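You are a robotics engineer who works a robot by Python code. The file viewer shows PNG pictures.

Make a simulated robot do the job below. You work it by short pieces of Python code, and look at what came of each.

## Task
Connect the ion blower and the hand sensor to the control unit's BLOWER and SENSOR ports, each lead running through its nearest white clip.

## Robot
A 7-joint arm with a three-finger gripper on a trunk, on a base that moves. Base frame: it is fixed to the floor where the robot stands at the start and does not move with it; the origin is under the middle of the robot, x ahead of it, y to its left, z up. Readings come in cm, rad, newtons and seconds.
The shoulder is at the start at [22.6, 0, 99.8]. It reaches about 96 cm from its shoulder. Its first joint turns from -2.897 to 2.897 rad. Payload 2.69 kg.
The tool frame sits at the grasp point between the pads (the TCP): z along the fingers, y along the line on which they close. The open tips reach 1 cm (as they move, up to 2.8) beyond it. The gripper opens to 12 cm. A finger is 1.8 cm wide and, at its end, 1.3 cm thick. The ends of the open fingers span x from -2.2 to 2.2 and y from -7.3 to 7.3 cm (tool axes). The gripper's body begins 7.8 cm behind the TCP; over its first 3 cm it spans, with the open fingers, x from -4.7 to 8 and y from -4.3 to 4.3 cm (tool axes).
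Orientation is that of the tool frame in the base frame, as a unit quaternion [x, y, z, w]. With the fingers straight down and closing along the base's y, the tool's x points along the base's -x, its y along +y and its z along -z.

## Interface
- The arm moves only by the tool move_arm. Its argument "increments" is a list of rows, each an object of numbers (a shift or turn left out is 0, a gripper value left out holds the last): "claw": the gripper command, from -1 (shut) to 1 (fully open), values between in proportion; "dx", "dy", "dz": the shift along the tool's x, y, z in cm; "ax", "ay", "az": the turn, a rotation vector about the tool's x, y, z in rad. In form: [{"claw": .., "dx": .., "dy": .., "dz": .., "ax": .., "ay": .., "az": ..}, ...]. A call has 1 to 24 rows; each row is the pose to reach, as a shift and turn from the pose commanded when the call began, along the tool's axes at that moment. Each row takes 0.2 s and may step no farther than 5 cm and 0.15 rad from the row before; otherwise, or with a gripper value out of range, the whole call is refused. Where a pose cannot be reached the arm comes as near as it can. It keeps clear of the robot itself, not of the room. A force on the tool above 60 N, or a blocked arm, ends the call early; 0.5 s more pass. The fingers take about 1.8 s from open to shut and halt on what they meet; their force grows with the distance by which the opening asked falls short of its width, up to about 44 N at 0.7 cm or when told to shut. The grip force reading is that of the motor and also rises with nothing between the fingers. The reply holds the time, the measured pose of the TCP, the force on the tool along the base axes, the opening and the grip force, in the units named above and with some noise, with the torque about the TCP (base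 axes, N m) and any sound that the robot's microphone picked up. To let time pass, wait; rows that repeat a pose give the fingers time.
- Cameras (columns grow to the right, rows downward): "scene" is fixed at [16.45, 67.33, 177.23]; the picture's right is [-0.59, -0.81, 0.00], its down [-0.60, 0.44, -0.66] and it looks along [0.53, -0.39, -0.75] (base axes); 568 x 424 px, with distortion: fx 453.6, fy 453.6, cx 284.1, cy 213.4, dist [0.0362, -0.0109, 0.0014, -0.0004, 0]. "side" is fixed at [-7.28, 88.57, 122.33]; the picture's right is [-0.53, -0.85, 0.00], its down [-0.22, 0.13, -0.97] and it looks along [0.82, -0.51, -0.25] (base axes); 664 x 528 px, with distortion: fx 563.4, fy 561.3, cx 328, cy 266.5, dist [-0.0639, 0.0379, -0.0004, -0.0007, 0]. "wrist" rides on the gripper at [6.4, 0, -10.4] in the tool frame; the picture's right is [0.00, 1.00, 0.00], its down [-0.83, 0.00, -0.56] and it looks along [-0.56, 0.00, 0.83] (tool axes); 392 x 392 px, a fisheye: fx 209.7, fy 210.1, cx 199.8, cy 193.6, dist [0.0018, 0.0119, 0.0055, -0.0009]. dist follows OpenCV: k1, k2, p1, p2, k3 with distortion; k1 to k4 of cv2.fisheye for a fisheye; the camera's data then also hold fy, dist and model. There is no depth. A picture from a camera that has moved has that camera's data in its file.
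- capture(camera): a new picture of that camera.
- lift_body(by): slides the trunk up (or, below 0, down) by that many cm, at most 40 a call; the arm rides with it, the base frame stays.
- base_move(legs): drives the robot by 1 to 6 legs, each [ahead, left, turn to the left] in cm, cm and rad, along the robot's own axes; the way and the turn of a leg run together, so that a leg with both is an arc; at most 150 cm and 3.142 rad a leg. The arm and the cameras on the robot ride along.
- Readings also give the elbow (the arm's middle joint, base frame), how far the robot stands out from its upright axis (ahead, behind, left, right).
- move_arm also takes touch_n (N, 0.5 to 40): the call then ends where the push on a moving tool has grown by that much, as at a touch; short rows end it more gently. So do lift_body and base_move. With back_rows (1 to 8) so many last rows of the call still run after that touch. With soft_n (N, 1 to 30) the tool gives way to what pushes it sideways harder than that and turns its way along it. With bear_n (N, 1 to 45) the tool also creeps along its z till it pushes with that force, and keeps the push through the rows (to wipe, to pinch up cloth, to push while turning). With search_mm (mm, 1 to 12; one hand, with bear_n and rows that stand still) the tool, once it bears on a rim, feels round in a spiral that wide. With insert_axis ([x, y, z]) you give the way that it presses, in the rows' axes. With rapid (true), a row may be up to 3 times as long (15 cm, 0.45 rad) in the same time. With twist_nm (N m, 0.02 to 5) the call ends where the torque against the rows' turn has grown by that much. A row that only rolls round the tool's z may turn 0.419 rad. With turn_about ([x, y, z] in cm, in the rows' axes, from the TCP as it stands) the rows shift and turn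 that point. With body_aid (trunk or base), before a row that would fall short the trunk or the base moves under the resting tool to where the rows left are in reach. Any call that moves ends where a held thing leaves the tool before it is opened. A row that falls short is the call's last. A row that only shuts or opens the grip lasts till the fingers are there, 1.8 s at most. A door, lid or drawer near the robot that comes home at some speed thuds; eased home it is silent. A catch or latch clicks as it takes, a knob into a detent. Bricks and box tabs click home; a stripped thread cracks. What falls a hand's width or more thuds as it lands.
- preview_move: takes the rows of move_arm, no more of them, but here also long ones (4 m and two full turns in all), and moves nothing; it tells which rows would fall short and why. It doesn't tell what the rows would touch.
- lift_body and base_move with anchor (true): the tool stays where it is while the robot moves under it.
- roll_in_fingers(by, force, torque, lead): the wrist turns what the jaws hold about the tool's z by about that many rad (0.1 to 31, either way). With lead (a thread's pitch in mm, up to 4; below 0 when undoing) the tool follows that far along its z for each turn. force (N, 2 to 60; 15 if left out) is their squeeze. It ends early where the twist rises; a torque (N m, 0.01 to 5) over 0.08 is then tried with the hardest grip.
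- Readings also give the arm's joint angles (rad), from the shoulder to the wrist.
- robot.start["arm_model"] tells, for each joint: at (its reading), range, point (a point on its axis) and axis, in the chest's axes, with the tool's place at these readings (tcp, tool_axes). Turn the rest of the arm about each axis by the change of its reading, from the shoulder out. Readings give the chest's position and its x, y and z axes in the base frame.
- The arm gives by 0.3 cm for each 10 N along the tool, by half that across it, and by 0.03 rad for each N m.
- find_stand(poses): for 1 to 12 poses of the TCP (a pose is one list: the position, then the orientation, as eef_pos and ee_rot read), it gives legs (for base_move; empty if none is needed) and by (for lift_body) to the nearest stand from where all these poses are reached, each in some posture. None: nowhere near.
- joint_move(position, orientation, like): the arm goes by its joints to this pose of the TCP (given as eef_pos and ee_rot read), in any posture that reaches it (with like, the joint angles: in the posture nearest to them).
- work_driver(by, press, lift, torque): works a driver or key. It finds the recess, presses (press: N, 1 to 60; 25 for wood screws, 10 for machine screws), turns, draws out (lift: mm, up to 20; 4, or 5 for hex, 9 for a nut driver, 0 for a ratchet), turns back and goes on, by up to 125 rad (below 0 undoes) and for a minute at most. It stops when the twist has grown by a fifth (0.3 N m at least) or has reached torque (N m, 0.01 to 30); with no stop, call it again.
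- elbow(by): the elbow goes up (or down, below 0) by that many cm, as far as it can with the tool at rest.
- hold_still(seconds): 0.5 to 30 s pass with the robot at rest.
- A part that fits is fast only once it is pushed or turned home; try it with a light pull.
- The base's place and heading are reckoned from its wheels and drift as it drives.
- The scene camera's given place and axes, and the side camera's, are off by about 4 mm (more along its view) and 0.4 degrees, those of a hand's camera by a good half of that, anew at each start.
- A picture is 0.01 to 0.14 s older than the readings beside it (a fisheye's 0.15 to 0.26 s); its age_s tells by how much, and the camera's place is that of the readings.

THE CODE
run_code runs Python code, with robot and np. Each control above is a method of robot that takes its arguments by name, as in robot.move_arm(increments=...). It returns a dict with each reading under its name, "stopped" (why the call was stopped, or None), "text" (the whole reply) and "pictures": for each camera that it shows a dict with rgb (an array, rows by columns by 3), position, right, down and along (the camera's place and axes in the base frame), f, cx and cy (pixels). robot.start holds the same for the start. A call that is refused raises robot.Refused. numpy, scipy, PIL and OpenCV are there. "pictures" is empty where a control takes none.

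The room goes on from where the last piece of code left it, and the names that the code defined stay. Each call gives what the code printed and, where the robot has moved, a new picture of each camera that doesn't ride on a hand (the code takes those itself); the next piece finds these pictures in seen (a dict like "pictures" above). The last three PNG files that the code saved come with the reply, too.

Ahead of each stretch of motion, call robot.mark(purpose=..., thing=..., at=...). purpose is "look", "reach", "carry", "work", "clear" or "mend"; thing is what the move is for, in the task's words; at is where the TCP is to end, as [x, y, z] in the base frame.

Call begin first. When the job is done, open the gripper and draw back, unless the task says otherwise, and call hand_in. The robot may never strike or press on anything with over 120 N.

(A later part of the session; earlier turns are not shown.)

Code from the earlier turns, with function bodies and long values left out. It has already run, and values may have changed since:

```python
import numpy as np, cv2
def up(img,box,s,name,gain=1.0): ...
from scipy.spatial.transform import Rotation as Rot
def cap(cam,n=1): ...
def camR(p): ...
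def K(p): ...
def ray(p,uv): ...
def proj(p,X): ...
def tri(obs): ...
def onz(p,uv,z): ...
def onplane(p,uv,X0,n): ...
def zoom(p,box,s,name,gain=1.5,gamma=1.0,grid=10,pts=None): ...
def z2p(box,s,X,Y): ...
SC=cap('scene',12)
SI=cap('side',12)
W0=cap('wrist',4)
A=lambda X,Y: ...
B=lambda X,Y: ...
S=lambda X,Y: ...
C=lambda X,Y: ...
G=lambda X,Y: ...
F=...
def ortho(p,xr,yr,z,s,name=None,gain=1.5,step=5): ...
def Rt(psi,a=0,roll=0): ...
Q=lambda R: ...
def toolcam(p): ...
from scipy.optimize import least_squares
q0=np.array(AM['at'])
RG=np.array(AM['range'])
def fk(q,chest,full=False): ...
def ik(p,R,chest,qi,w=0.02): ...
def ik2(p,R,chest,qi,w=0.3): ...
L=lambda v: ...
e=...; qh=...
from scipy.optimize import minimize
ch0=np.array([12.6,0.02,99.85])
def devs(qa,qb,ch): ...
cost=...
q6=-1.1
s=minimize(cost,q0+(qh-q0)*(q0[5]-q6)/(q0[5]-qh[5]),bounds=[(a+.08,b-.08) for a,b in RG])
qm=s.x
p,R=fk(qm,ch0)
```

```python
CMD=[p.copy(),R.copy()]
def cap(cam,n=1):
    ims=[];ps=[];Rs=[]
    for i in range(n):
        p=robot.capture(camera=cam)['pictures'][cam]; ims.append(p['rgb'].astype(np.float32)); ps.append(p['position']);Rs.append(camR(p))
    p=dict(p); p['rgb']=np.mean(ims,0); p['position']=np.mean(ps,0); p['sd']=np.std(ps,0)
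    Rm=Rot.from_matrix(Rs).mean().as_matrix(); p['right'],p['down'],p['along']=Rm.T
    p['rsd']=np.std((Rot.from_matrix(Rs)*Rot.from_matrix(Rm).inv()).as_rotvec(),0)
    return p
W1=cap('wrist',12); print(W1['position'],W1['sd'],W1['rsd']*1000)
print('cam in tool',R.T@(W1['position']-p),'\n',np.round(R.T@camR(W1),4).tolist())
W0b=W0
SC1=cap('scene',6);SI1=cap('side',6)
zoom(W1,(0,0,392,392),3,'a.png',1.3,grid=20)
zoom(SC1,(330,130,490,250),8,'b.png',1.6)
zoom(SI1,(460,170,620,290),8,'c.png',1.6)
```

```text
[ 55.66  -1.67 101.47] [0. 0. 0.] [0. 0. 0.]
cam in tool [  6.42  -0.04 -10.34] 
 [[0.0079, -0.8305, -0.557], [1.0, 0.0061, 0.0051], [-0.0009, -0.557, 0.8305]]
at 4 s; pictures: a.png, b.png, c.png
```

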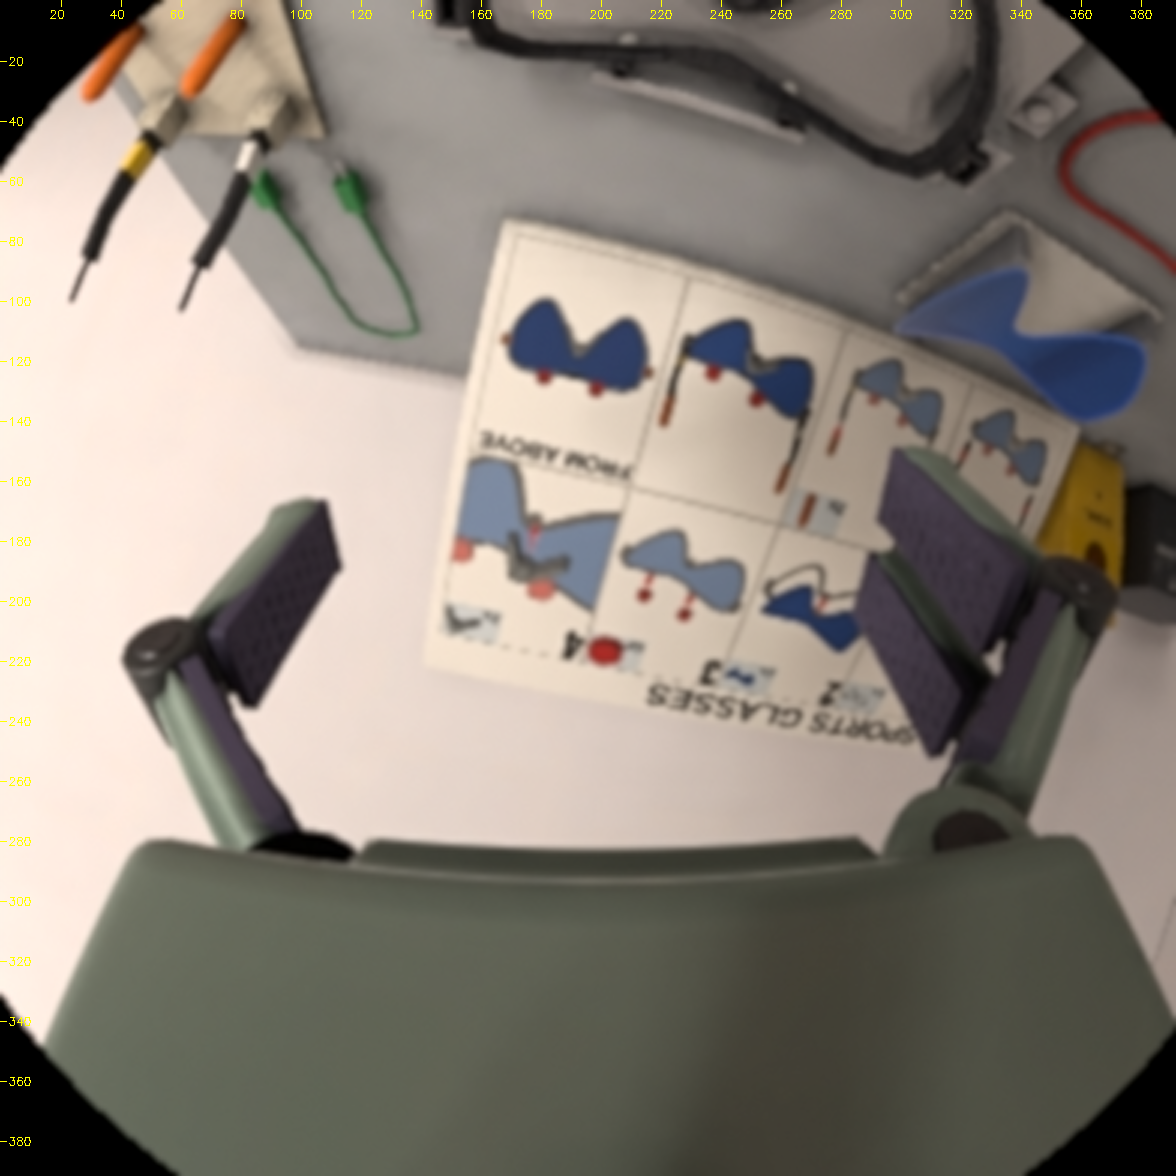

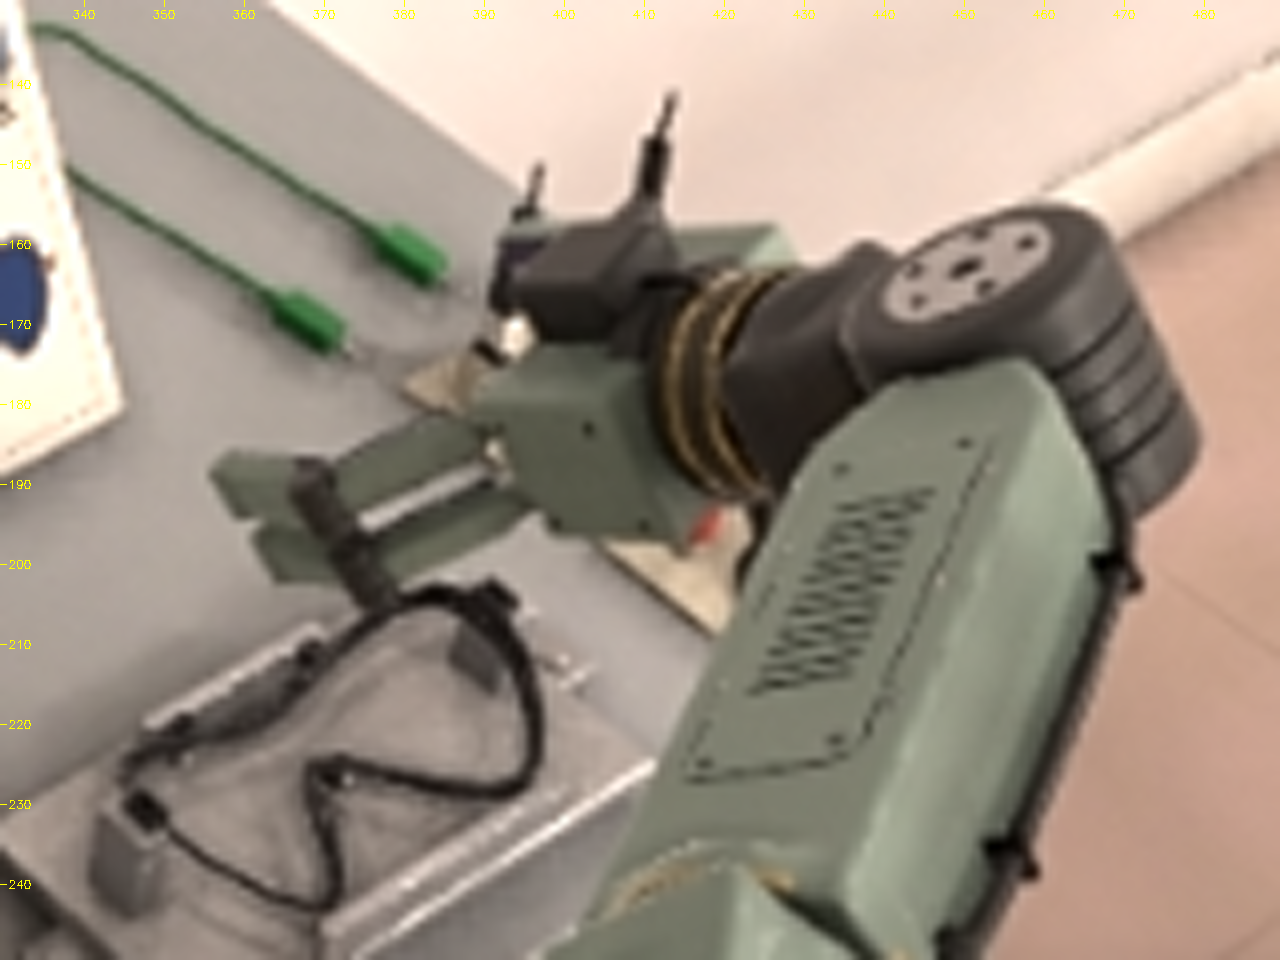

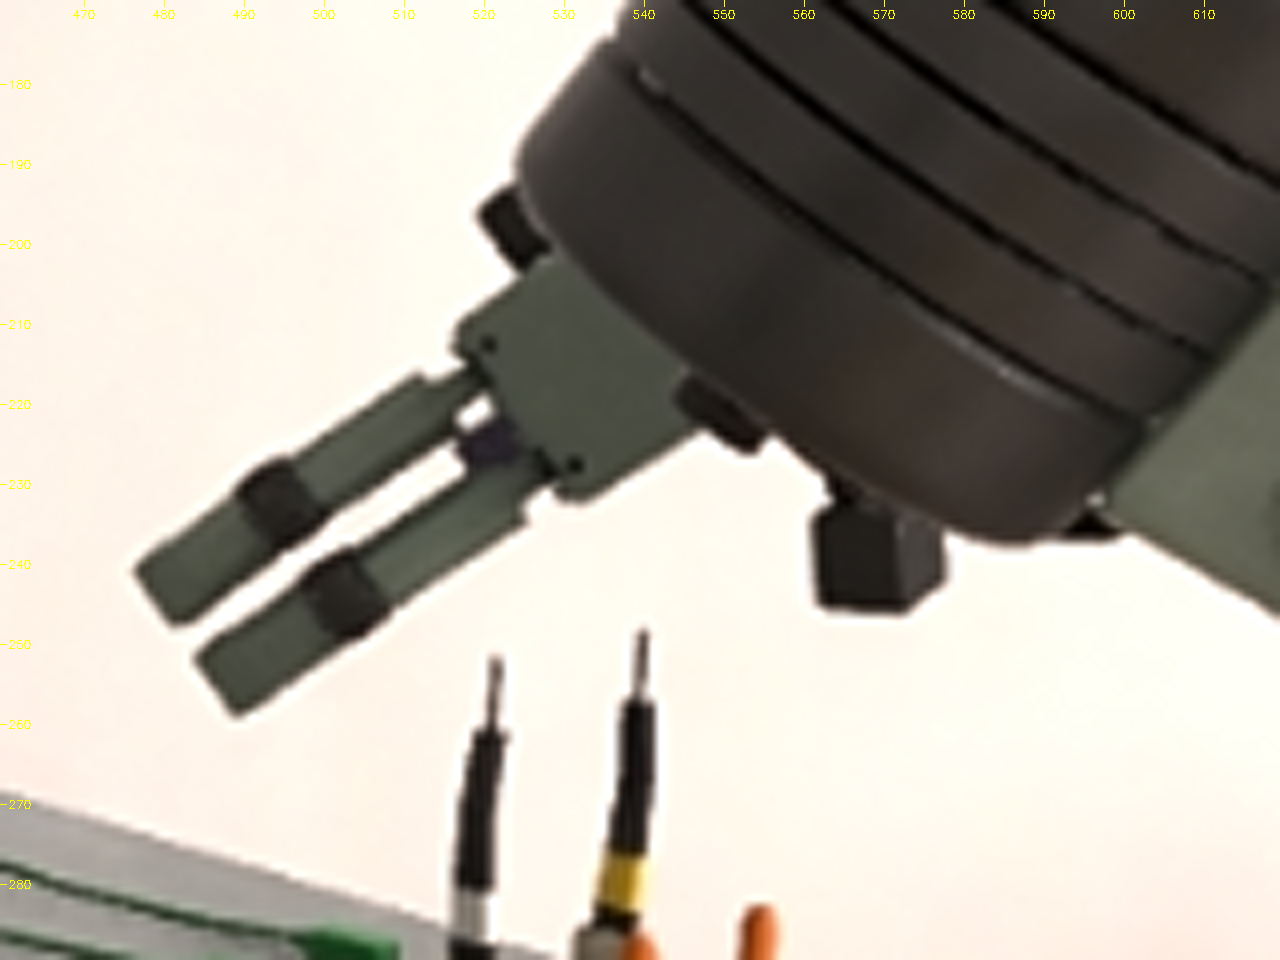

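```python
bx=(460,170,620,290)
def intool(cam,uv,p,R,y): return R.T@(onplane(cam,uv,p+R[:,1]*y,R[:,1])-p)
for n,XY,y in [('tipA1',(135,570),7.3),('tipA2',(178,627),7.3),('tipB1',(195,660),7.3),('tipB2',(238,717),7.3),('knA',(283,458),8),('knB',(362,637),8),('proxA',(418,373),4.5),('proxB',(527,518),4.5),('body1',(452,335),4.3),('body2',(570,500),4.3),('body3',(550,262),4.3),('plate1',(476,212),2.5),('plate2',(522,270),2.5),('plate3',(512,185),2.5)]:
    print(n,intool(SI1,z2p(bx,8,*XY),p,R,y))
from scipy.spatial.transform import Slerp
from scipy.interpolate import CubicSpline, PchipInterpolator
CLAW=[1.0]
def claw_of(w): return float(np.clip(w/6.0-1,-1,1))
def rel(p,R,ref=None):
    p0,R0=ref or CMD
    d=R0.T@(np.array(p)-p0); a=Rot.from_matrix(R0.T@R).as_rotvec()
    return dict(dx=float(d[0]),dy=float(d[1]),dz=float(d[2]),ax=float(a[0]),ay=float(a[1]),az=float(a[2]))
def plan(wps,v=4.0,w=0.13,ease=(True,True),start=None,nmin=2):
    """smooth path through waypoints [(p,R)], sampled into rows"""
    p0,R0=start or CMD
    ps=np.array([p0]+[np.array(a[0],float) for a in wps]); Rs=Rot.from_matrix([R0]+[a[1] for a in wps])
    seg=np.maximum(np.linalg.norm(np.diff(ps,axis=0),axis=1)/v,(Rs[:-1].inv()*Rs[1:]).magnitude()/w)+1e-6
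    s=np.r_[0,np.cumsum(seg)]
    fp=PchipInterpolator(s,ps) if len(ps)>2 else (lambda t: ps[0]+np.outer(t/s[-1],ps[1]-ps[0]))
    fr=Slerp(s,Rs)
    t=np.linspace(0,s[-1],600);P_=fp(t);R_=fr(t)
    ds=np.maximum(np.linalg.norm(np.diff(P_,axis=0),axis=1)/v,(R_[:-1].inv()*R_[1:]).magnitude()/w)+1e-9
    S_=np.r_[0,np.cumsum(ds)]
    n=max(nmin,int(np.ceil(S_[-1]+0.8*sum(ease))))
    wt=np.ones(n)
    if ease[0] and n>2: wt[0]=0.4; wt[1]=0.8
    if ease[1] and n>2: wt[-1]=0.4; wt[-2]=min(wt[-2],0.8)
    u=np.cumsum(wt)/wt.sum()*S_[-1]
    tt=np.clip(np.interp(u,S_,t),0,s[-1]); tt[-1]=s[-1]
    return [(a,b) for a,b in zip(fp(tt),fr(tt).as_matrix())]
LAST=[None]
def meas(r): return np.array(r['eef_pos']),Rot.from_quat(r['ee_rot']).as_matrix()
def short(r): 
    print('t',r['time'],'pos',r['eef_pos'],'F',r['wrist_force'],'T',r['wrist_torque'],'w',r['grip_width'],'gf',r['gripper_force'],'q',r['joint angles'],'stopped:',r['stopped'])
    known=('time','eef_pos','ee_rot','wrist_force','wrist_torque','grip_width','gripper_force','joint angles','elbow','trunk travel','robot x','stands out','chest')
    for l in r['text'].split('\n'):
        if not l.startswith(known): print('   >',l)
def run(path,claw=None,verbose=True,**kw):
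    """claw: None, a value, or a list per row"""
    n=len(path)
    cl=[CLAW[0]]*n if claw is None else ([claw]*n if np.isscalar(claw) else list(claw))
    k=int(np.ceil(n/24)); idx=np.array_split(np.arange(n),k)
    for I in idx:
        rows=[dict(rel(*path[i]),claw=float(cl[i])) for i in I]
        r=robot.move_arm(increments=rows,**kw); LAST[0]=r; CLAW[0]=cl[I[-1]]
        pm,Rm=meas(r)
        if r['stopped'] or kw.get('bear_n') or kw.get('soft_n'):
            CMD[0],CMD[1]=pm,Rm
            if r['stopped']: break
        else: CMD[0],CMD[1]=np.array(path[I[-1]][0]),path[I[-1]][1]
    if verbose:
        short(r); print('   err to last row',pm-path[-1][0],np.degrees(Rot.from_matrix(Rm@path[-1][1].T).as_rotvec()))
    return r
def prev(path):
    n=len(path); I=np.unique(np.linspace(0,n-1,min(n,24)).round().astype(int))
    print(robot.preview_move(increments=[rel(*path[i]) for i in I])['text'])
hov=(np.array([69.2-19.5,29-20,99.]),Rt(90,15))
path=plan([hov]); print(len(path)); prev(path)
```

```text
tipA1 [-1.86  7.3   0.91]
tipA2 [-0.12  7.3   0.81]
tipB1 [0.77 7.3  0.96]
tipB2 [2.49 7.3  0.86]
knA [-1.84  8.   -5.26]
knB [ 2.6   8.   -4.18]
proxA [-1.87  4.5  -7.1 ]
proxB [ 2.34  4.5  -7.25]
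body1 [-2.13  4.3  -8.34]
body2 [ 2.55  4.3  -8.36]
body3 [ -2.13   4.3  -11.63]
plate1 [-4.25  2.5  -9.54]
plate2 [-2.53  2.5  -9.64]
plate3 [ -4.24   2.5  -10.76]
13
every row is in reach
at 4 s; pictures: scene, side
```

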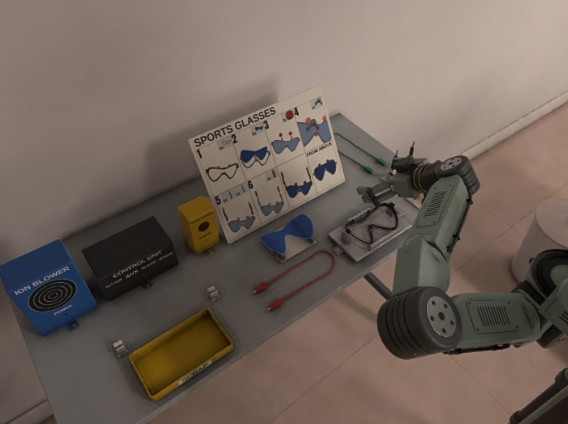

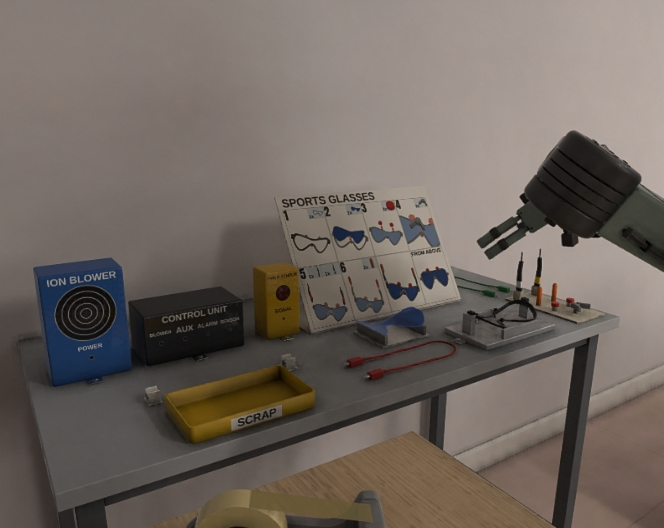

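```python
hov=(np.array([69.2-19.5,30.5-20,98.]),Rt(90,14))
path=plan([hov])
r=run(path,claw=claw_of(3.6))
r=robot.base_move(legs=[[19.5,20,0]]); print(r['text']); LAST[0]=r
```

```text
t 7.7 pos [49.54, 10.56, 98.08] F [-0.8, -0.2, -0.5] T [0.03, -0.02, -0.02] w 3.59 gf 0.1 q [-1.529, 1.962, 1.0, 2.34, -2.098, -1.868, -2.501] stopped: None
   > joints allow a turn about the tool's z of: [5.585, 0.0]
   err to last row [-0.16  0.06  0.08] [0.22 0.23 0.11]
time: 10.9
eef_pos: [69.09, 31.08, 97.96]
ee_rot: [0.703, -0.7, -0.086, -0.086]
wrist_force: [0.1, -0.1, -0.5]
wrist_torque: [-0.02, -0.01, 0.0]
grip_width: 3.59
gripper_force: 0.0
joint angles: [-1.468, 1.873, 0.974, 2.337, -2.073, -1.96, -2.553]
elbow: [48.35, 53.71, 112.29]
trunk travel left (down, up): [-57.4, 3.9]
robot x, y, heading: [19.27, 19.98, 0.009]
stands out: [54.6, 30.6, 40.5, 30.6]
chest position: [32.02, 20.07, 99.62]
chest axes: [[1.0, 0.0053, 0.0002], [-0.0053, 1.0, 0.0], [-0.0002, 0.0, 1.0]]
at 11 s; pictures: scene, side
```

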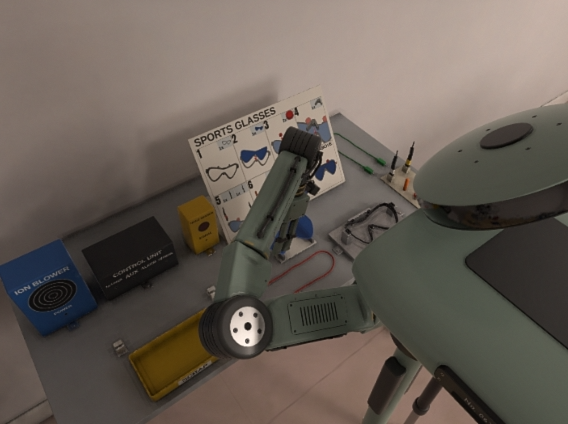

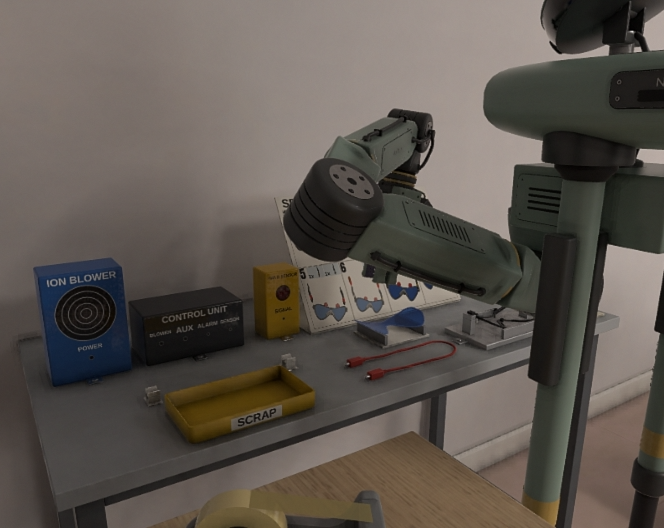

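```python
CMD[0],CMD[1]=meas(LAST[0])
W2=cap('wrist',10); print(W2['position'],camR(W2))
print('cam in tool',CMD[1].T@(W2['position']-CMD[0]),np.round(CMD[1].T@camR(W2),4).tolist())
zoom(W2,(0,0,392,392),3,'a.png',1.3,grid=20)
zoom(W2,(140,60,280,240),7,'b.png',1.4,grid=10)
```

```text
[ 69.07  22.34 106.44] [[-1.   -0.01 -0.01]
 [-0.01  0.67  0.74]
 [-0.    0.74 -0.67]]
cam in tool [  6.43   0.05 -10.34] [[0.0043, -0.8316, -0.5554], [1.0, 0.0036, 0.0023], [0.0, -0.5554, 0.8316]]
at 11 s; pictures: a.png, b.png
```

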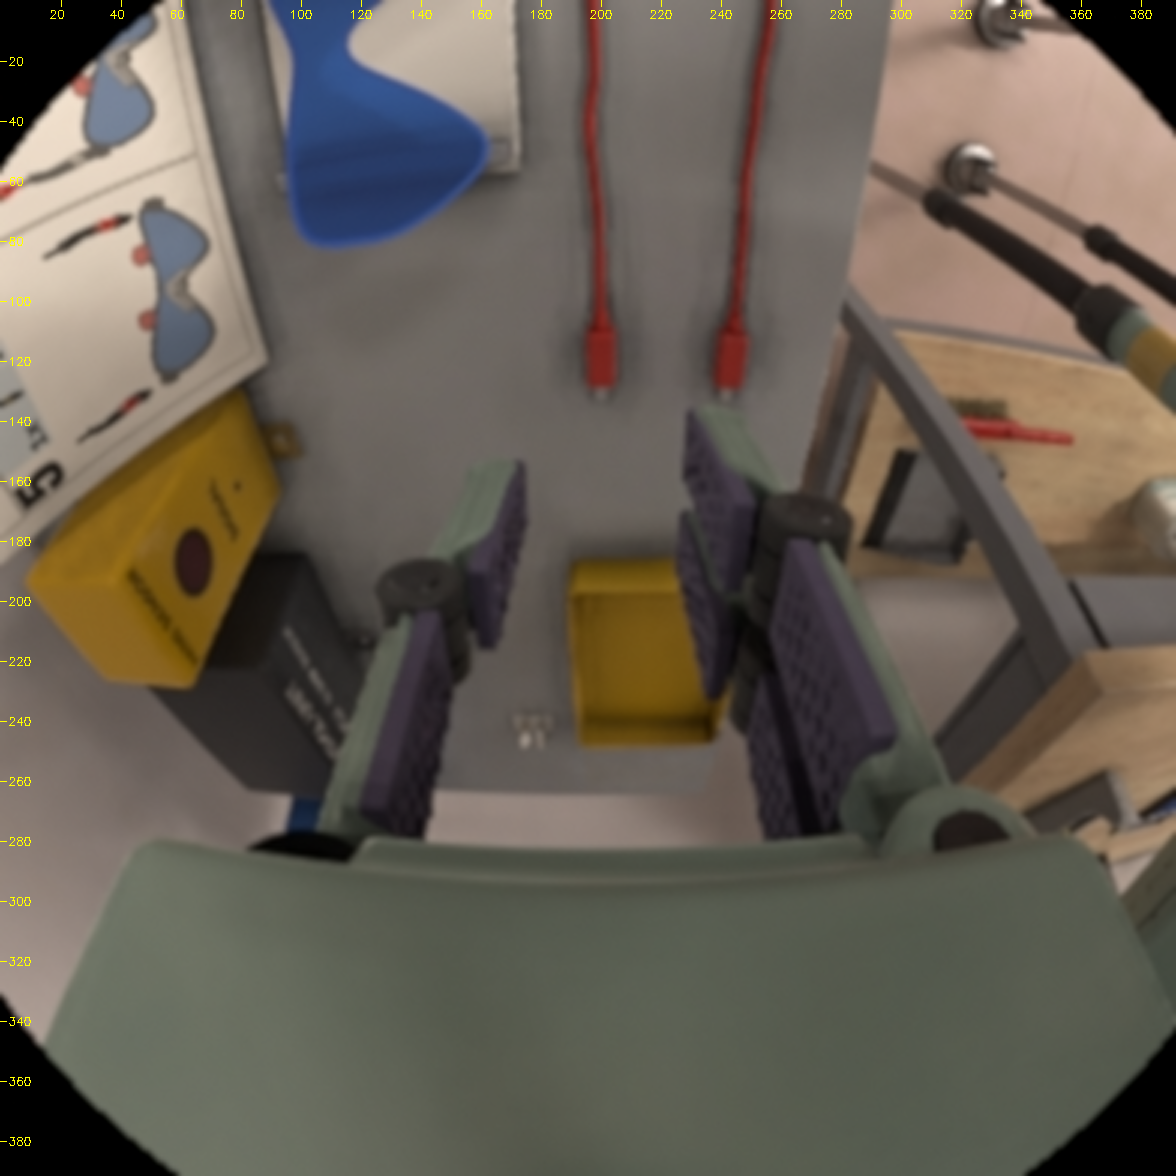

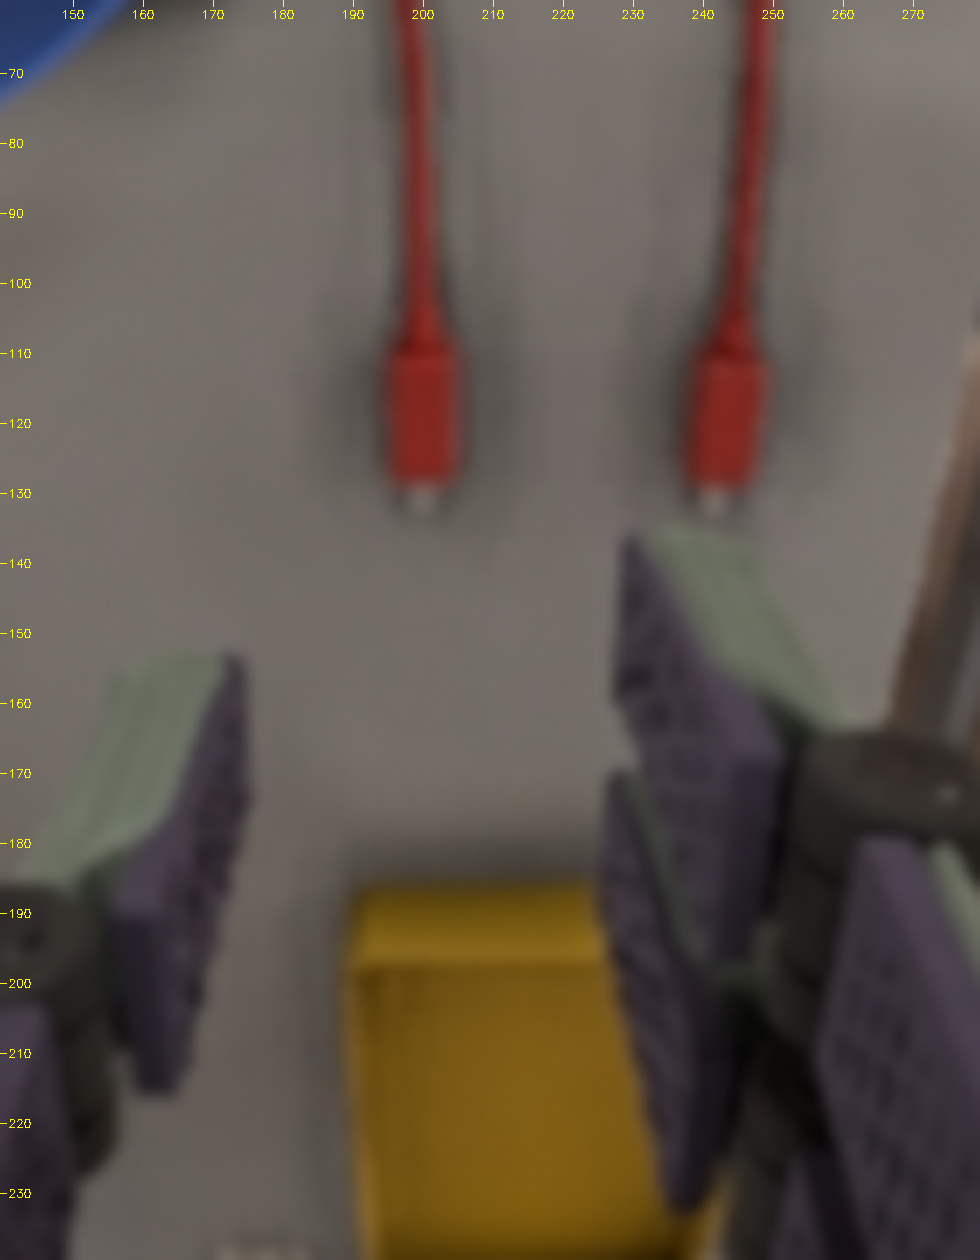

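```python
WT=toolcam(W2); bx=(140,60,280,240); Z=lambda X,Y:z2p(bx,7,X,Y)
for n,XY,x in [('s+',(243,653),0.9),('s-',(253,798),-0.9),('p1+',(623,533),2.2),('p1-',(613,697),0.4),('p2+',(608,772),-0.4),('p2-',(598,897),-2.2)]:
    print(n,onplane(WT,Z(*XY),(x,0,0),(1,0,0)))
for z in (80.6,80.9,81.2):
    print(z,[onz(W2,Z(*XY),z) for XY in [(387,355),(459,355),(389,487),(457,487),(697,360),(768,362),(687,487),(755,490)]])
print('signal',tri([(SC,F['signal'][0]),(SI,F['signal'][1]),(W2,(79.0,161.7))]))
print('eye',tri([(SC,F['eye'][0]),(SI,F['eye'][1]),(W2,(64.2,187.2))]))
print('tipA',tri([(SC,F['red1_tip'][0]),(SI,F['red1_tip'][1]),(W2,Z(423,510))]))
print('tipB',tri([(SC,F['red2_tip'][0]),(SI,F['red2_tip'][1]),(W2,Z(714,511))]))
zoom(W2,(160,225,196,260),25,'a.png',1.4,grid=5)
zoom(W2,(0,110,130,250),8,'b.png',1.6,grid=10)
```

```text
s+ [ 0.9  -1.75  2.86]
s- [-0.9  -1.78  3.21]
p1+ [2.2  1.87 2.67]
p1- [0.4  1.9  2.92]
p2+ [-0.4   1.89  2.84]
p2- [-2.2   1.95  3.32]
80.6 [array([69.67, 34.39, 80.6 ]), array([68.31, 34.37, 80.6 ]), array([69.65, 37.34, 80.6 ]), array([68.29, 37.32, 80.6 ]), array([63.76, 34.3 , 80.6 ]), array([62.37, 34.25, 80.6 ]), array([63.64, 37.17, 80.6 ]), array([62.22, 37.16, 80.6 ])]
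80.9 [array([69.67, 34.25, 80.9 ]), array([68.32, 34.23, 80.9 ]), array([69.64, 37.16, 80.9 ]), array([68.3 , 37.15, 80.9 ]), array([63.82, 34.16, 80.9 ]), array([62.44, 34.11, 80.9 ]), array([63.7, 37. , 80.9]), array([62.3 , 36.99, 80.9 ])]
81.2 [array([69.66, 34.11, 81.2 ]), array([68.33, 34.09, 81.2 ]), array([69.63, 36.99, 81.2 ]), array([68.3 , 36.98, 81.2 ]), array([63.88, 34.03, 81.2 ]), array([62.52, 33.97, 81.2 ]), array([63.76, 36.83, 81.2 ]), array([62.38, 36.82, 81.2 ])]
signal (array([87.66, 40.18, 83.8 ]), [array([0.4, 0.7]), array([-0.3, -0.3]), array([-1. ,  0.1])])
eye (array([87.69, 40.18, 89.21]), [array([0.2, 0.7]), array([-0.1, -0.3]), array([-0.9,  0.1])])
tipA (array([68.97, 37.93, 80.47]), [array([0.9, 0.2]), array([-1.3, -0.3]), array([-0. , -0.2])])
tipB (array([62.99, 37.8 , 80.42]), [array([0.8, 0.2]), array([-1.1, -0.3]), array([-0.1, -0.1])])
at 11 s; pictures: a.png, b.png
```

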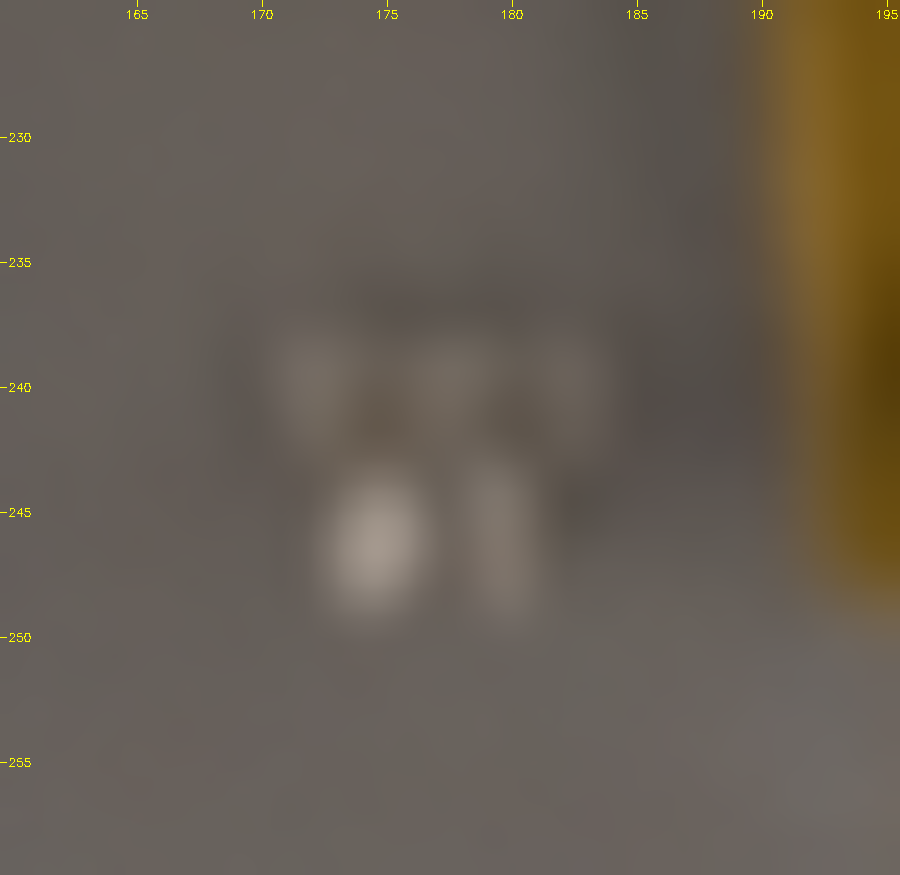

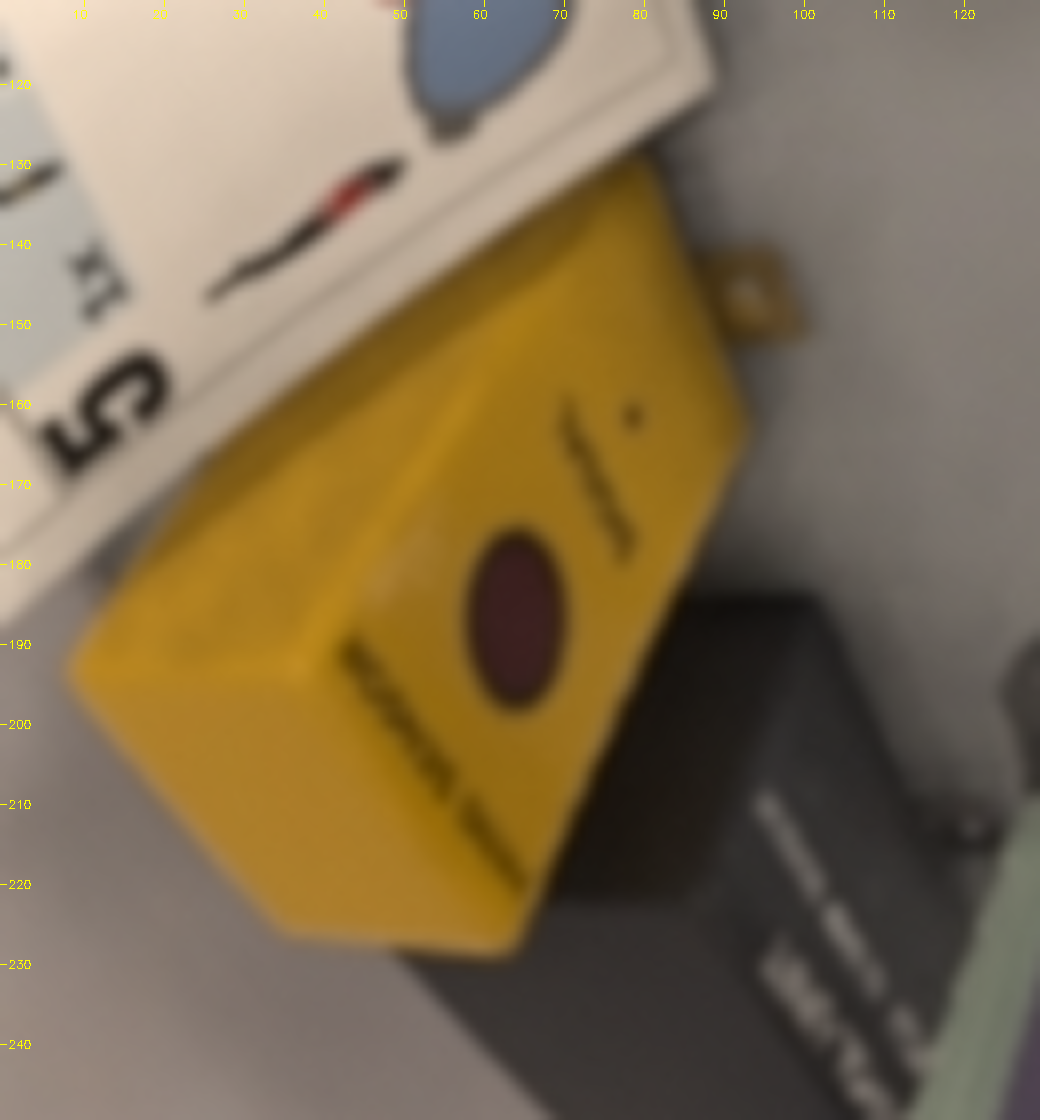

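```python
robot.mark(purpose="reach",thing="red lead's plug",at=[69.0,33.8,83.1])
r=run(plan([((68.98,33.5,87.0),Rt(90,11))],v=3.5))
W3=cap('wrist',10)
zoom(W3,(0,0,392,392),3,'a.png',1.3,grid=20)
zoom(W3,(150,80,300,220),8,'b.png',1.6,grid=10)
```

```text
t 12.3 pos [68.96, 33.61, 86.88] F [0.5, -0.3, 0.0] T [0.02, 0.0, -0.02] w 3.59 gf 0.2 q [-1.613, 1.81, 1.274, 2.482, -1.827, -1.71, -2.459] stopped: None
   > joints allow a turn about the tool's z of: [5.411, -0.524]
   err to last row [-0.02  0.11 -0.12] [0.03 0.   0.  ]
at 12 s; pictures: scene, side, a.png, b.png
```

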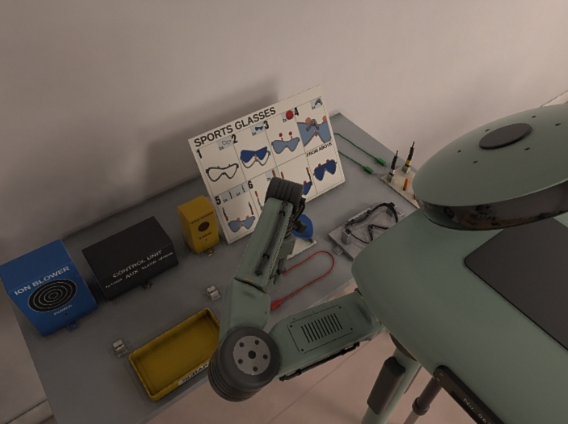

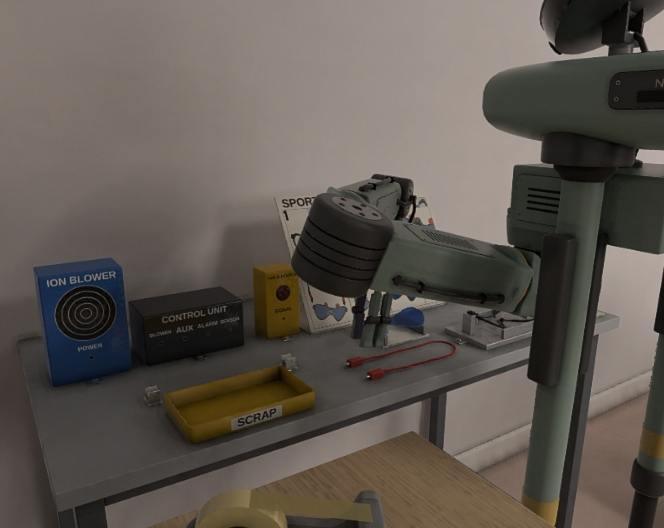

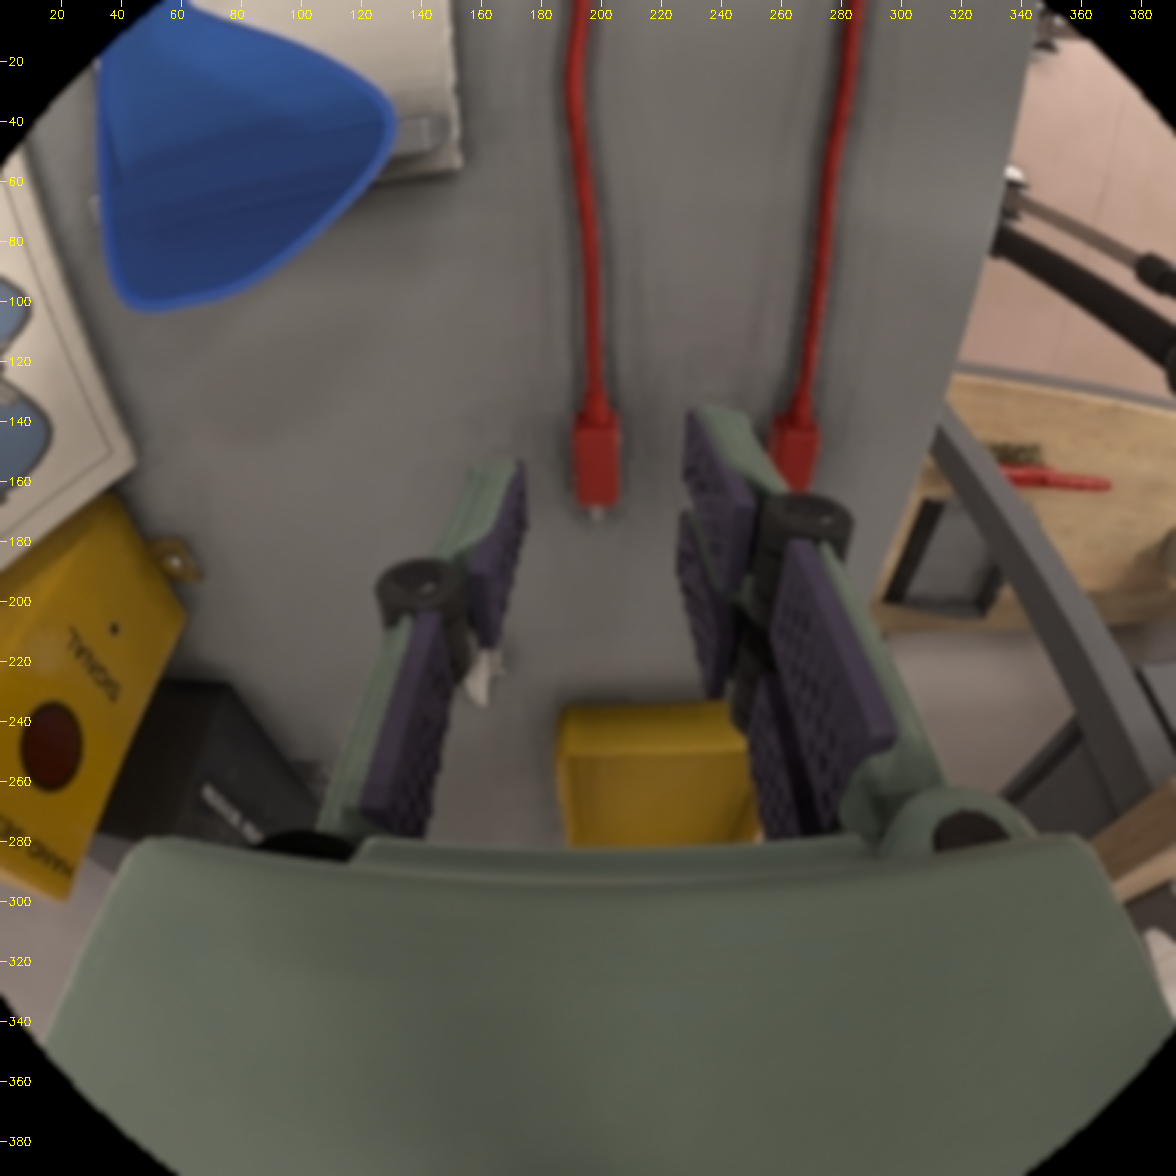

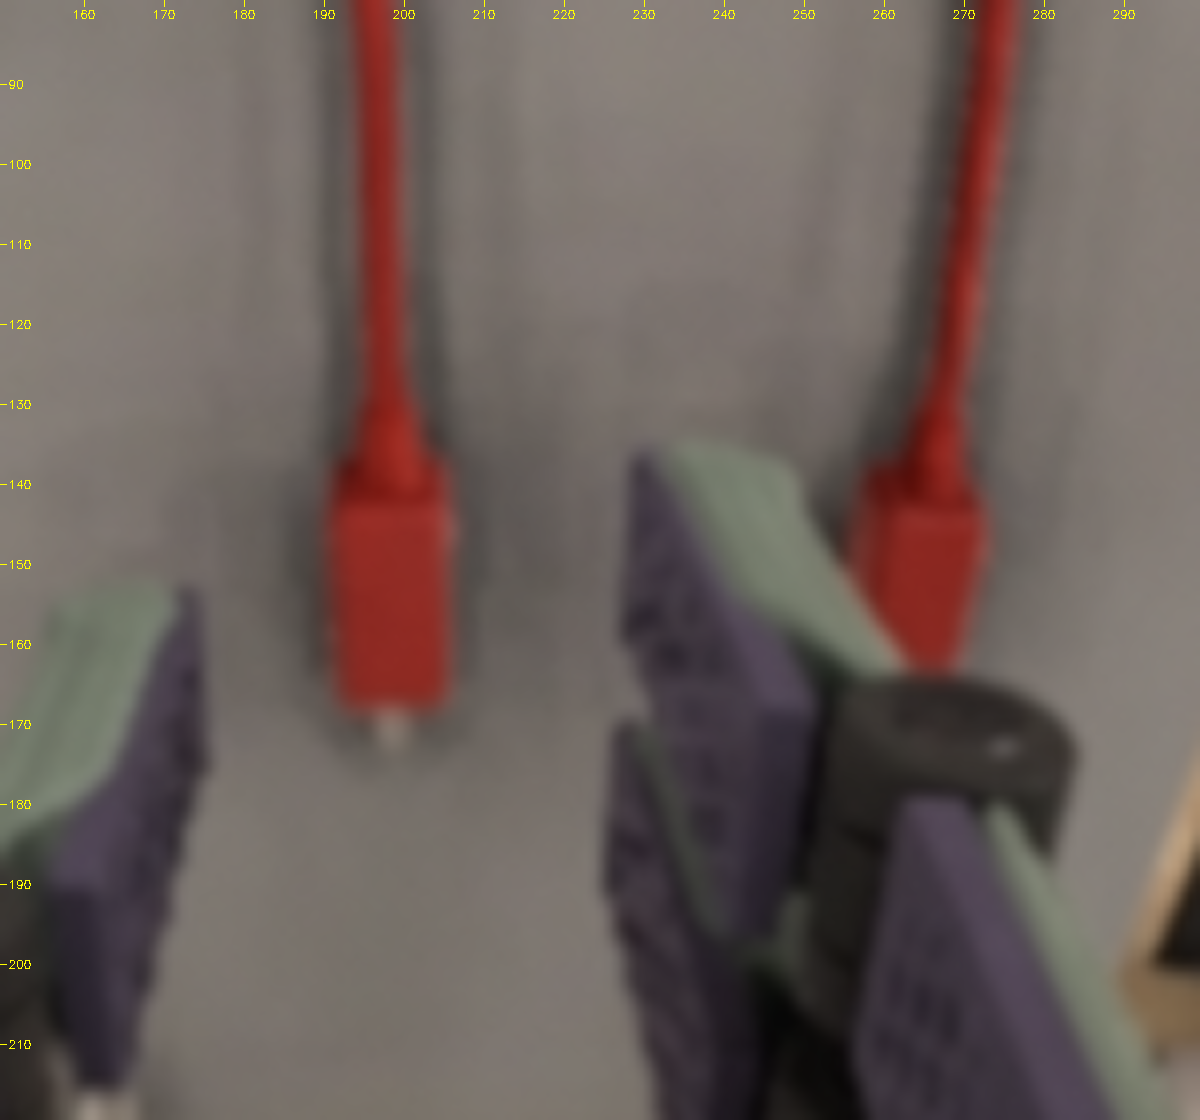

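```python
al=np.array([-0.5555,0,0.8315]);al/=np.linalg.norm(al); RC0=np.stack([np.array([0,1.,0]),np.cross(al,[0,1.,0]),al],1); PC0=np.array([6.4,0,-10.4])
def tool_from_cam(p):
    R=camR(p)@RC0.T; R=Rot.from_matrix(R).as_matrix(); return p['position']-R@PC0,R
def setpose(p,pos,R):
    q=dict(p);q['position']=np.array(pos);q['right'],q['down'],q['along']=R.T;return q
def toolprior(W,r=None,cmd=None):
    ps=[];Rs=[]
    a,b=tool_from_cam(W);ps.append(a);Rs.append(b)
    if r is not None: a,b=meas(r);ps.append(a);Rs.append(b)
    if cmd is not None: ps.append(np.array(cmd[0]));Rs.append(cmd[1])
    W['tool']=(np.mean(ps,0),Rot.from_matrix(Rs).mean().as_matrix()); return W
toolprior(W3,LAST[0],CMD)
toolprior(W2,cmd=(np.array([69.09,31.08,97.96]),Rot.from_quat([0.703,-0.7,-0.086,-0.086]).as_matrix()))
VIEWS={'SC':SC,'SI':SI,'W2':W2,'W3':W3}
Z2=lambda X,Y:z2p((140,60),7,X,Y); Z3=lambda X,Y:z2p((150,80),8,X,Y)
OBS=[]
def ob(name,view,uv,sd=0.5): OBS.append((name,view,np.array(uv,float),sd))
for k in ['power','fan','BLOWER','AUX','ALARM','SENSOR','signal','eye']: ob(k,'SC',F[k][0],0.25);ob(k,'SI',F[k][1],0.25)
for k in ['bl_bl','bl_br','cu_bl','cu_br','se_bl','se_br','red1_tip','red2_tip','gr1_c','gr2_c','board_r','fix','bl_tr','cu_tr','se_tl']: ob(k,'SC',F[k][0],0.7);ob(k,'SI',F[k][1],0.7)
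ob('signal','W2',(78.6,161.5),0.3);ob('signal','W3',(38,209.2),0.3);ob('eye','W2',(64.0,187.0),0.4);ob('eye','W3',(16.7,248.3),0.6)
ob('red1_tip','W2',Z2(423,510),1);ob('red2_tip','W2',Z2(714,511),1);ob('red1_tip','W3',Z3(393,742),1)
ob('A_tr','W2',Z2(423,355));ob('A_tr','W3',Z3(391,503));ob('A_tf','W2',Z2(423,487),0.3);ob('A_tf','W3',Z3(393,708),0.3)
ob('B_tr','W2',Z2(732,361));ob('B_tr','W3',Z3(938,505))
ob('board_l','W2',(89,120.3));ob('board_l','W3',(45.3,154.5));ob('board_l','SC',B(1292,547),0.7)
ob('lensplate','W2',(172.5,56.5));ob('lensplate','W3',(153.3,55.3));ob('lensplate','SC',G(258,817),0.7);ob('lensplate','SI',C(372,548),0.7)
ob('se_bl','W2',(93.3,163),0.8);ob('se_bl','W3',(62,205.5),0.8)
# finger corners, (tool point, pixel)
FING=[((0.9,-6,1),(108.5,166.5)),((-0.9,-6,1),(113.5,189)),((2.2,6,1),(298,149.5)),((0.4,6,1),(292.5,174)),((-0.4,6,1),(290,184)),((-2.2,6,1),(284,203)),
      ((0.9,-1.8,2.8),Z2(243,653)),((-0.9,-1.8,2.8),Z2(253,798)),((2.2,1.8,2.8),Z2(623,533)),((0.4,1.8,2.8),Z2(613,697)),((-0.4,1.8,2.8),Z2(608,772)),((-2.2,1.8,2.8),Z2(598,897))]
SAMEZ=[(['bl_bl','bl_br','cu_bl','cu_br','se_bl','se_br','fix','lensplate'],0.15),(['power','BLOWER','AUX','ALARM','SENSOR','signal'],0.02),(['red1_tip','red2_tip'],0.1),(['A_tr','A_tf','B_tr'],0.03)]
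LINES=[(['power','fan','BLOWER','AUX','ALARM','SENSOR','signal','eye'],0.03)]
EXTRA=[]
CAL={}
def BA(verbose=True):
    names=sorted({o[0] for o in OBS}); vs=list(VIEWS)
    X0=[]
    for n in names:
        o=[(VIEWS[v],uv) for nn,v,uv,sd in OBS if nn==n]
        X0.append(tri(o)[0] if len(o)>1 else PTS[n])
    x0=np.r_[np.zeros(6+6*len(vs)),np.ravel(X0),0.0]
    def cams(x):
        pc=PC0+x[:3];Rc=Rot.from_rotvec(x[3:6]).as_matrix()@RC0;out={}
        for i,v in enumerate(vs):
            d=x[6+6*i:12+6*i];p=VIEWS[v];dR=Rot.from_rotvec(d[3:]).as_matrix()
            if 'tool' in p:
                tp,tR=p['tool'][0]+d[:3],dR@p['tool'][1]; out[v]=setpose(p,tp+tR@pc,tR@Rc); out[v]['toolfit']=(tp,tR)
            else: out[v]=setpose(p,p['position']+d[:3],dR@camR(p))
        return out,pc,Rc
    byv={v:[o for o in OBS if o[1]==v] for v in vs}
    def f(x):
        cs,pc,Rc=cams(x);Xs=dict(zip(names,x[6+6*len(vs):-1].reshape(-1,3)));res=[x[:3]/0.2,x[3:6]/0.004]
        for i,v in enumerate(vs):
            d=x[6+6*i:12+6*i]
            res+=[d[:3]/0.06,d[3:]/0.002] if 'tool' in VIEWS[v] else [d[:3]/0.8,d[3:]/0.01]
            o=byv[v]
            if o: res.append(((proj(cs[v],[Xs[a[0]] for a in o]).reshape(-1,2)-np.array([a[2] for a in o]))/np.array([a[3] for a in o])[:,None]).ravel())
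        wt=setpose(W2,pc,Rc); res.append((proj(wt,[a for a,b in FING])-np.array([b for a,b in FING])).ravel()/1.5)
        for g,sd in SAMEZ: z=np.array([Xs[n][2] for n in g]);res.append((z-z.mean())/sd)
        for g,sd in LINES: z=np.array([Xs[n][0]+x[-1]*Xs[n][1] for n in g]);res.append((z-z.mean())/sd)
        for e in EXTRA: res.append(np.atleast_1d(e(Xs)))
        return np.concatenate(res)
    s=least_squares(f,x0,x_scale='jac',loss='soft_l1',f_scale=2.0,max_nfev=40)
    cs,pc,Rc=cams(s.x);Xs=dict(zip(names,s.x[6+6*len(vs):-1].reshape(-1,3)))
    CAL.update(cs=cs,pc=pc,Rc=Rc,X=Xs,yaw=s.x[-1])
    if verbose:
        print('mount',s.x[:3],np.degrees(s.x[3:6]),'face yaw',np.degrees(s.x[-1]).round(2),'rms',np.sqrt(np.mean(s.fun**2)).round(2))
        for i,v in enumerate(vs): print(v,s.x[6+6*i:9+6*i],np.degrees(s.x[9+6*i:12+6*i]))
        for n,v,uv,sd in OBS:
            e=proj(cs[v],Xs[n])-uv
            if np.abs(e).max()>2.2*sd: print('  big',n,v,e)
        print('  '.join('%s %s'%(n,Xs[n]) for n in names))
    return Xs
PTS={}
Xs=BA()
def wcam(W,tool=None):
    tp,tR=tool or W['tool']; return setpose(W,tp+tR@CAL['pc'],tR@CAL['Rc'])
def wtool(W): return setpose(W,CAL['pc'],CAL['Rc'])
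print((proj(wtool(W2),[a for a,b in FING])-np.array([b for a,b in FING])).T)
```

```text
mount [ 0.03 -0.07 -0.07] [ 0.09 -0.07 -0.02] face yaw 0.25 rms 0.36
SC [-0.36  0.48  0.22] [-0.24  0.09  0.36]
SI [-0.08  0.28  0.02] [0.14 0.07 0.14]
W2 [ 0.    0.   -0.04] [-0.02  0.03  0.  ]
W3 [ 0.   -0.01  0.04] [ 0.02 -0.05 -0.01]
ALARM [88.04 56.39 83.36]  AUX [88.02 60.8  83.36]  A_tf [69.14 37.54 80.23]  A_tr [69.15 34.66 80.23]  BLOWER [88.   65.2  83.35]  B_tr [63.09 34.51 80.23]  SENSOR [88.07 51.96 83.36]  bl_bl [88.15 83.55 79.43]  bl_br [88.3  70.69 79.47]  bl_tr [88.19 70.65 98.2 ]  board_l [85.84 35.28 79.96]  board_r [86.   -6.6  79.84]  cu_bl [88.28 67.95 79.47]  cu_br [88.3  49.22 79.5 ]  cu_tr [88.47 49.08 88.58]  eye [88.12 40.52 88.82]  fan [87.95 77.13 91.33]  fix [61.4  10.74 79.44]  gr1_c [ 85.38 -15.57  80.02]  gr2_c [ 85.84 -21.62  79.96]  lensplate [72.51 27.23 79.5 ]  power [87.95 77.14 83.35]  red1_tip [69.13 38.19 80.08]  red2_tip [63.06 38.09 80.08]  se_bl [88.21 44.05 79.49]  se_br [88.32 36.79 79.49]  se_tl [88.27 44.04 93.3 ]  signal [88.1  40.51 83.35]
[[-0.22  0.31 -0.24 -0.3  -0.32  0.04  0.59  0.56 -0.02 -0.1  -0.08 -0.22]
 [-0.71  0.26 -2.01 -1.15 -0.75  1.64 -0.04  2.21 -0.82  0.38 -0.14  3.18]]
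at 12 s; pictures: none, as the robot has not moved
```

```python
c3=CAL['cs']['W3'];c2=CAL['cs']['W2']
for z in (80.5,80.7): print(onz(c3,Z3(393,708),z),onz(c3,Z3(391,503),z),onz(c2,Z2(423,487),z),onz(c2,Z2(423,355),z))
R=Rt(90,11); xy=np.array([69.12,33.93])
path=[(np.r_[xy,z],R) for z in (86.2,85,84,83.4,83.1)]+[(np.r_[xy,z],R) for z in np.arange(82.98,82.1,-0.1)]
r=run(path,touch_n=3)
W4=cap('wrist',10); toolprior(W4,r)
zoom(W4,(140,110,280,240),8,'b.png',1.6,grid=10)
```

```text
[69.15 37.31 80.5 ] [69.16 34.53 80.5 ] [69.11 37.42 80.5 ] [69.13 34.45 80.5 ]
[69.14 37.16 80.7 ] [69.16 34.41 80.7 ] [69.11 37.31 80.7 ] [69.13 34.36 80.7 ]
t 14.9 pos [69.17, 33.82, 83.21] F [0.0, -0.4, 0.3] T [-0.02, 0.02, -0.01] w 3.59 gf 0.2 q [-1.606, 1.775, 1.396, 2.505, -1.71, -1.662, -2.471] stopped: stopped in row 7: the force on the tool changed by as much as was asked; the commanded pose now lies on the row's line, as far along as the tool got
   > joints allow a turn about the tool's z of: [5.411, -0.524]
   > stopped in row 7: the force on the tool changed by as much as was asked; the commanded pose now lies on the row's line, as far along as the tool got
   err to last row [ 0.05 -0.11  1.03] [ 0.03 -0.    0.  ]
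at 15 s; pictures: scene, side, b.png
```

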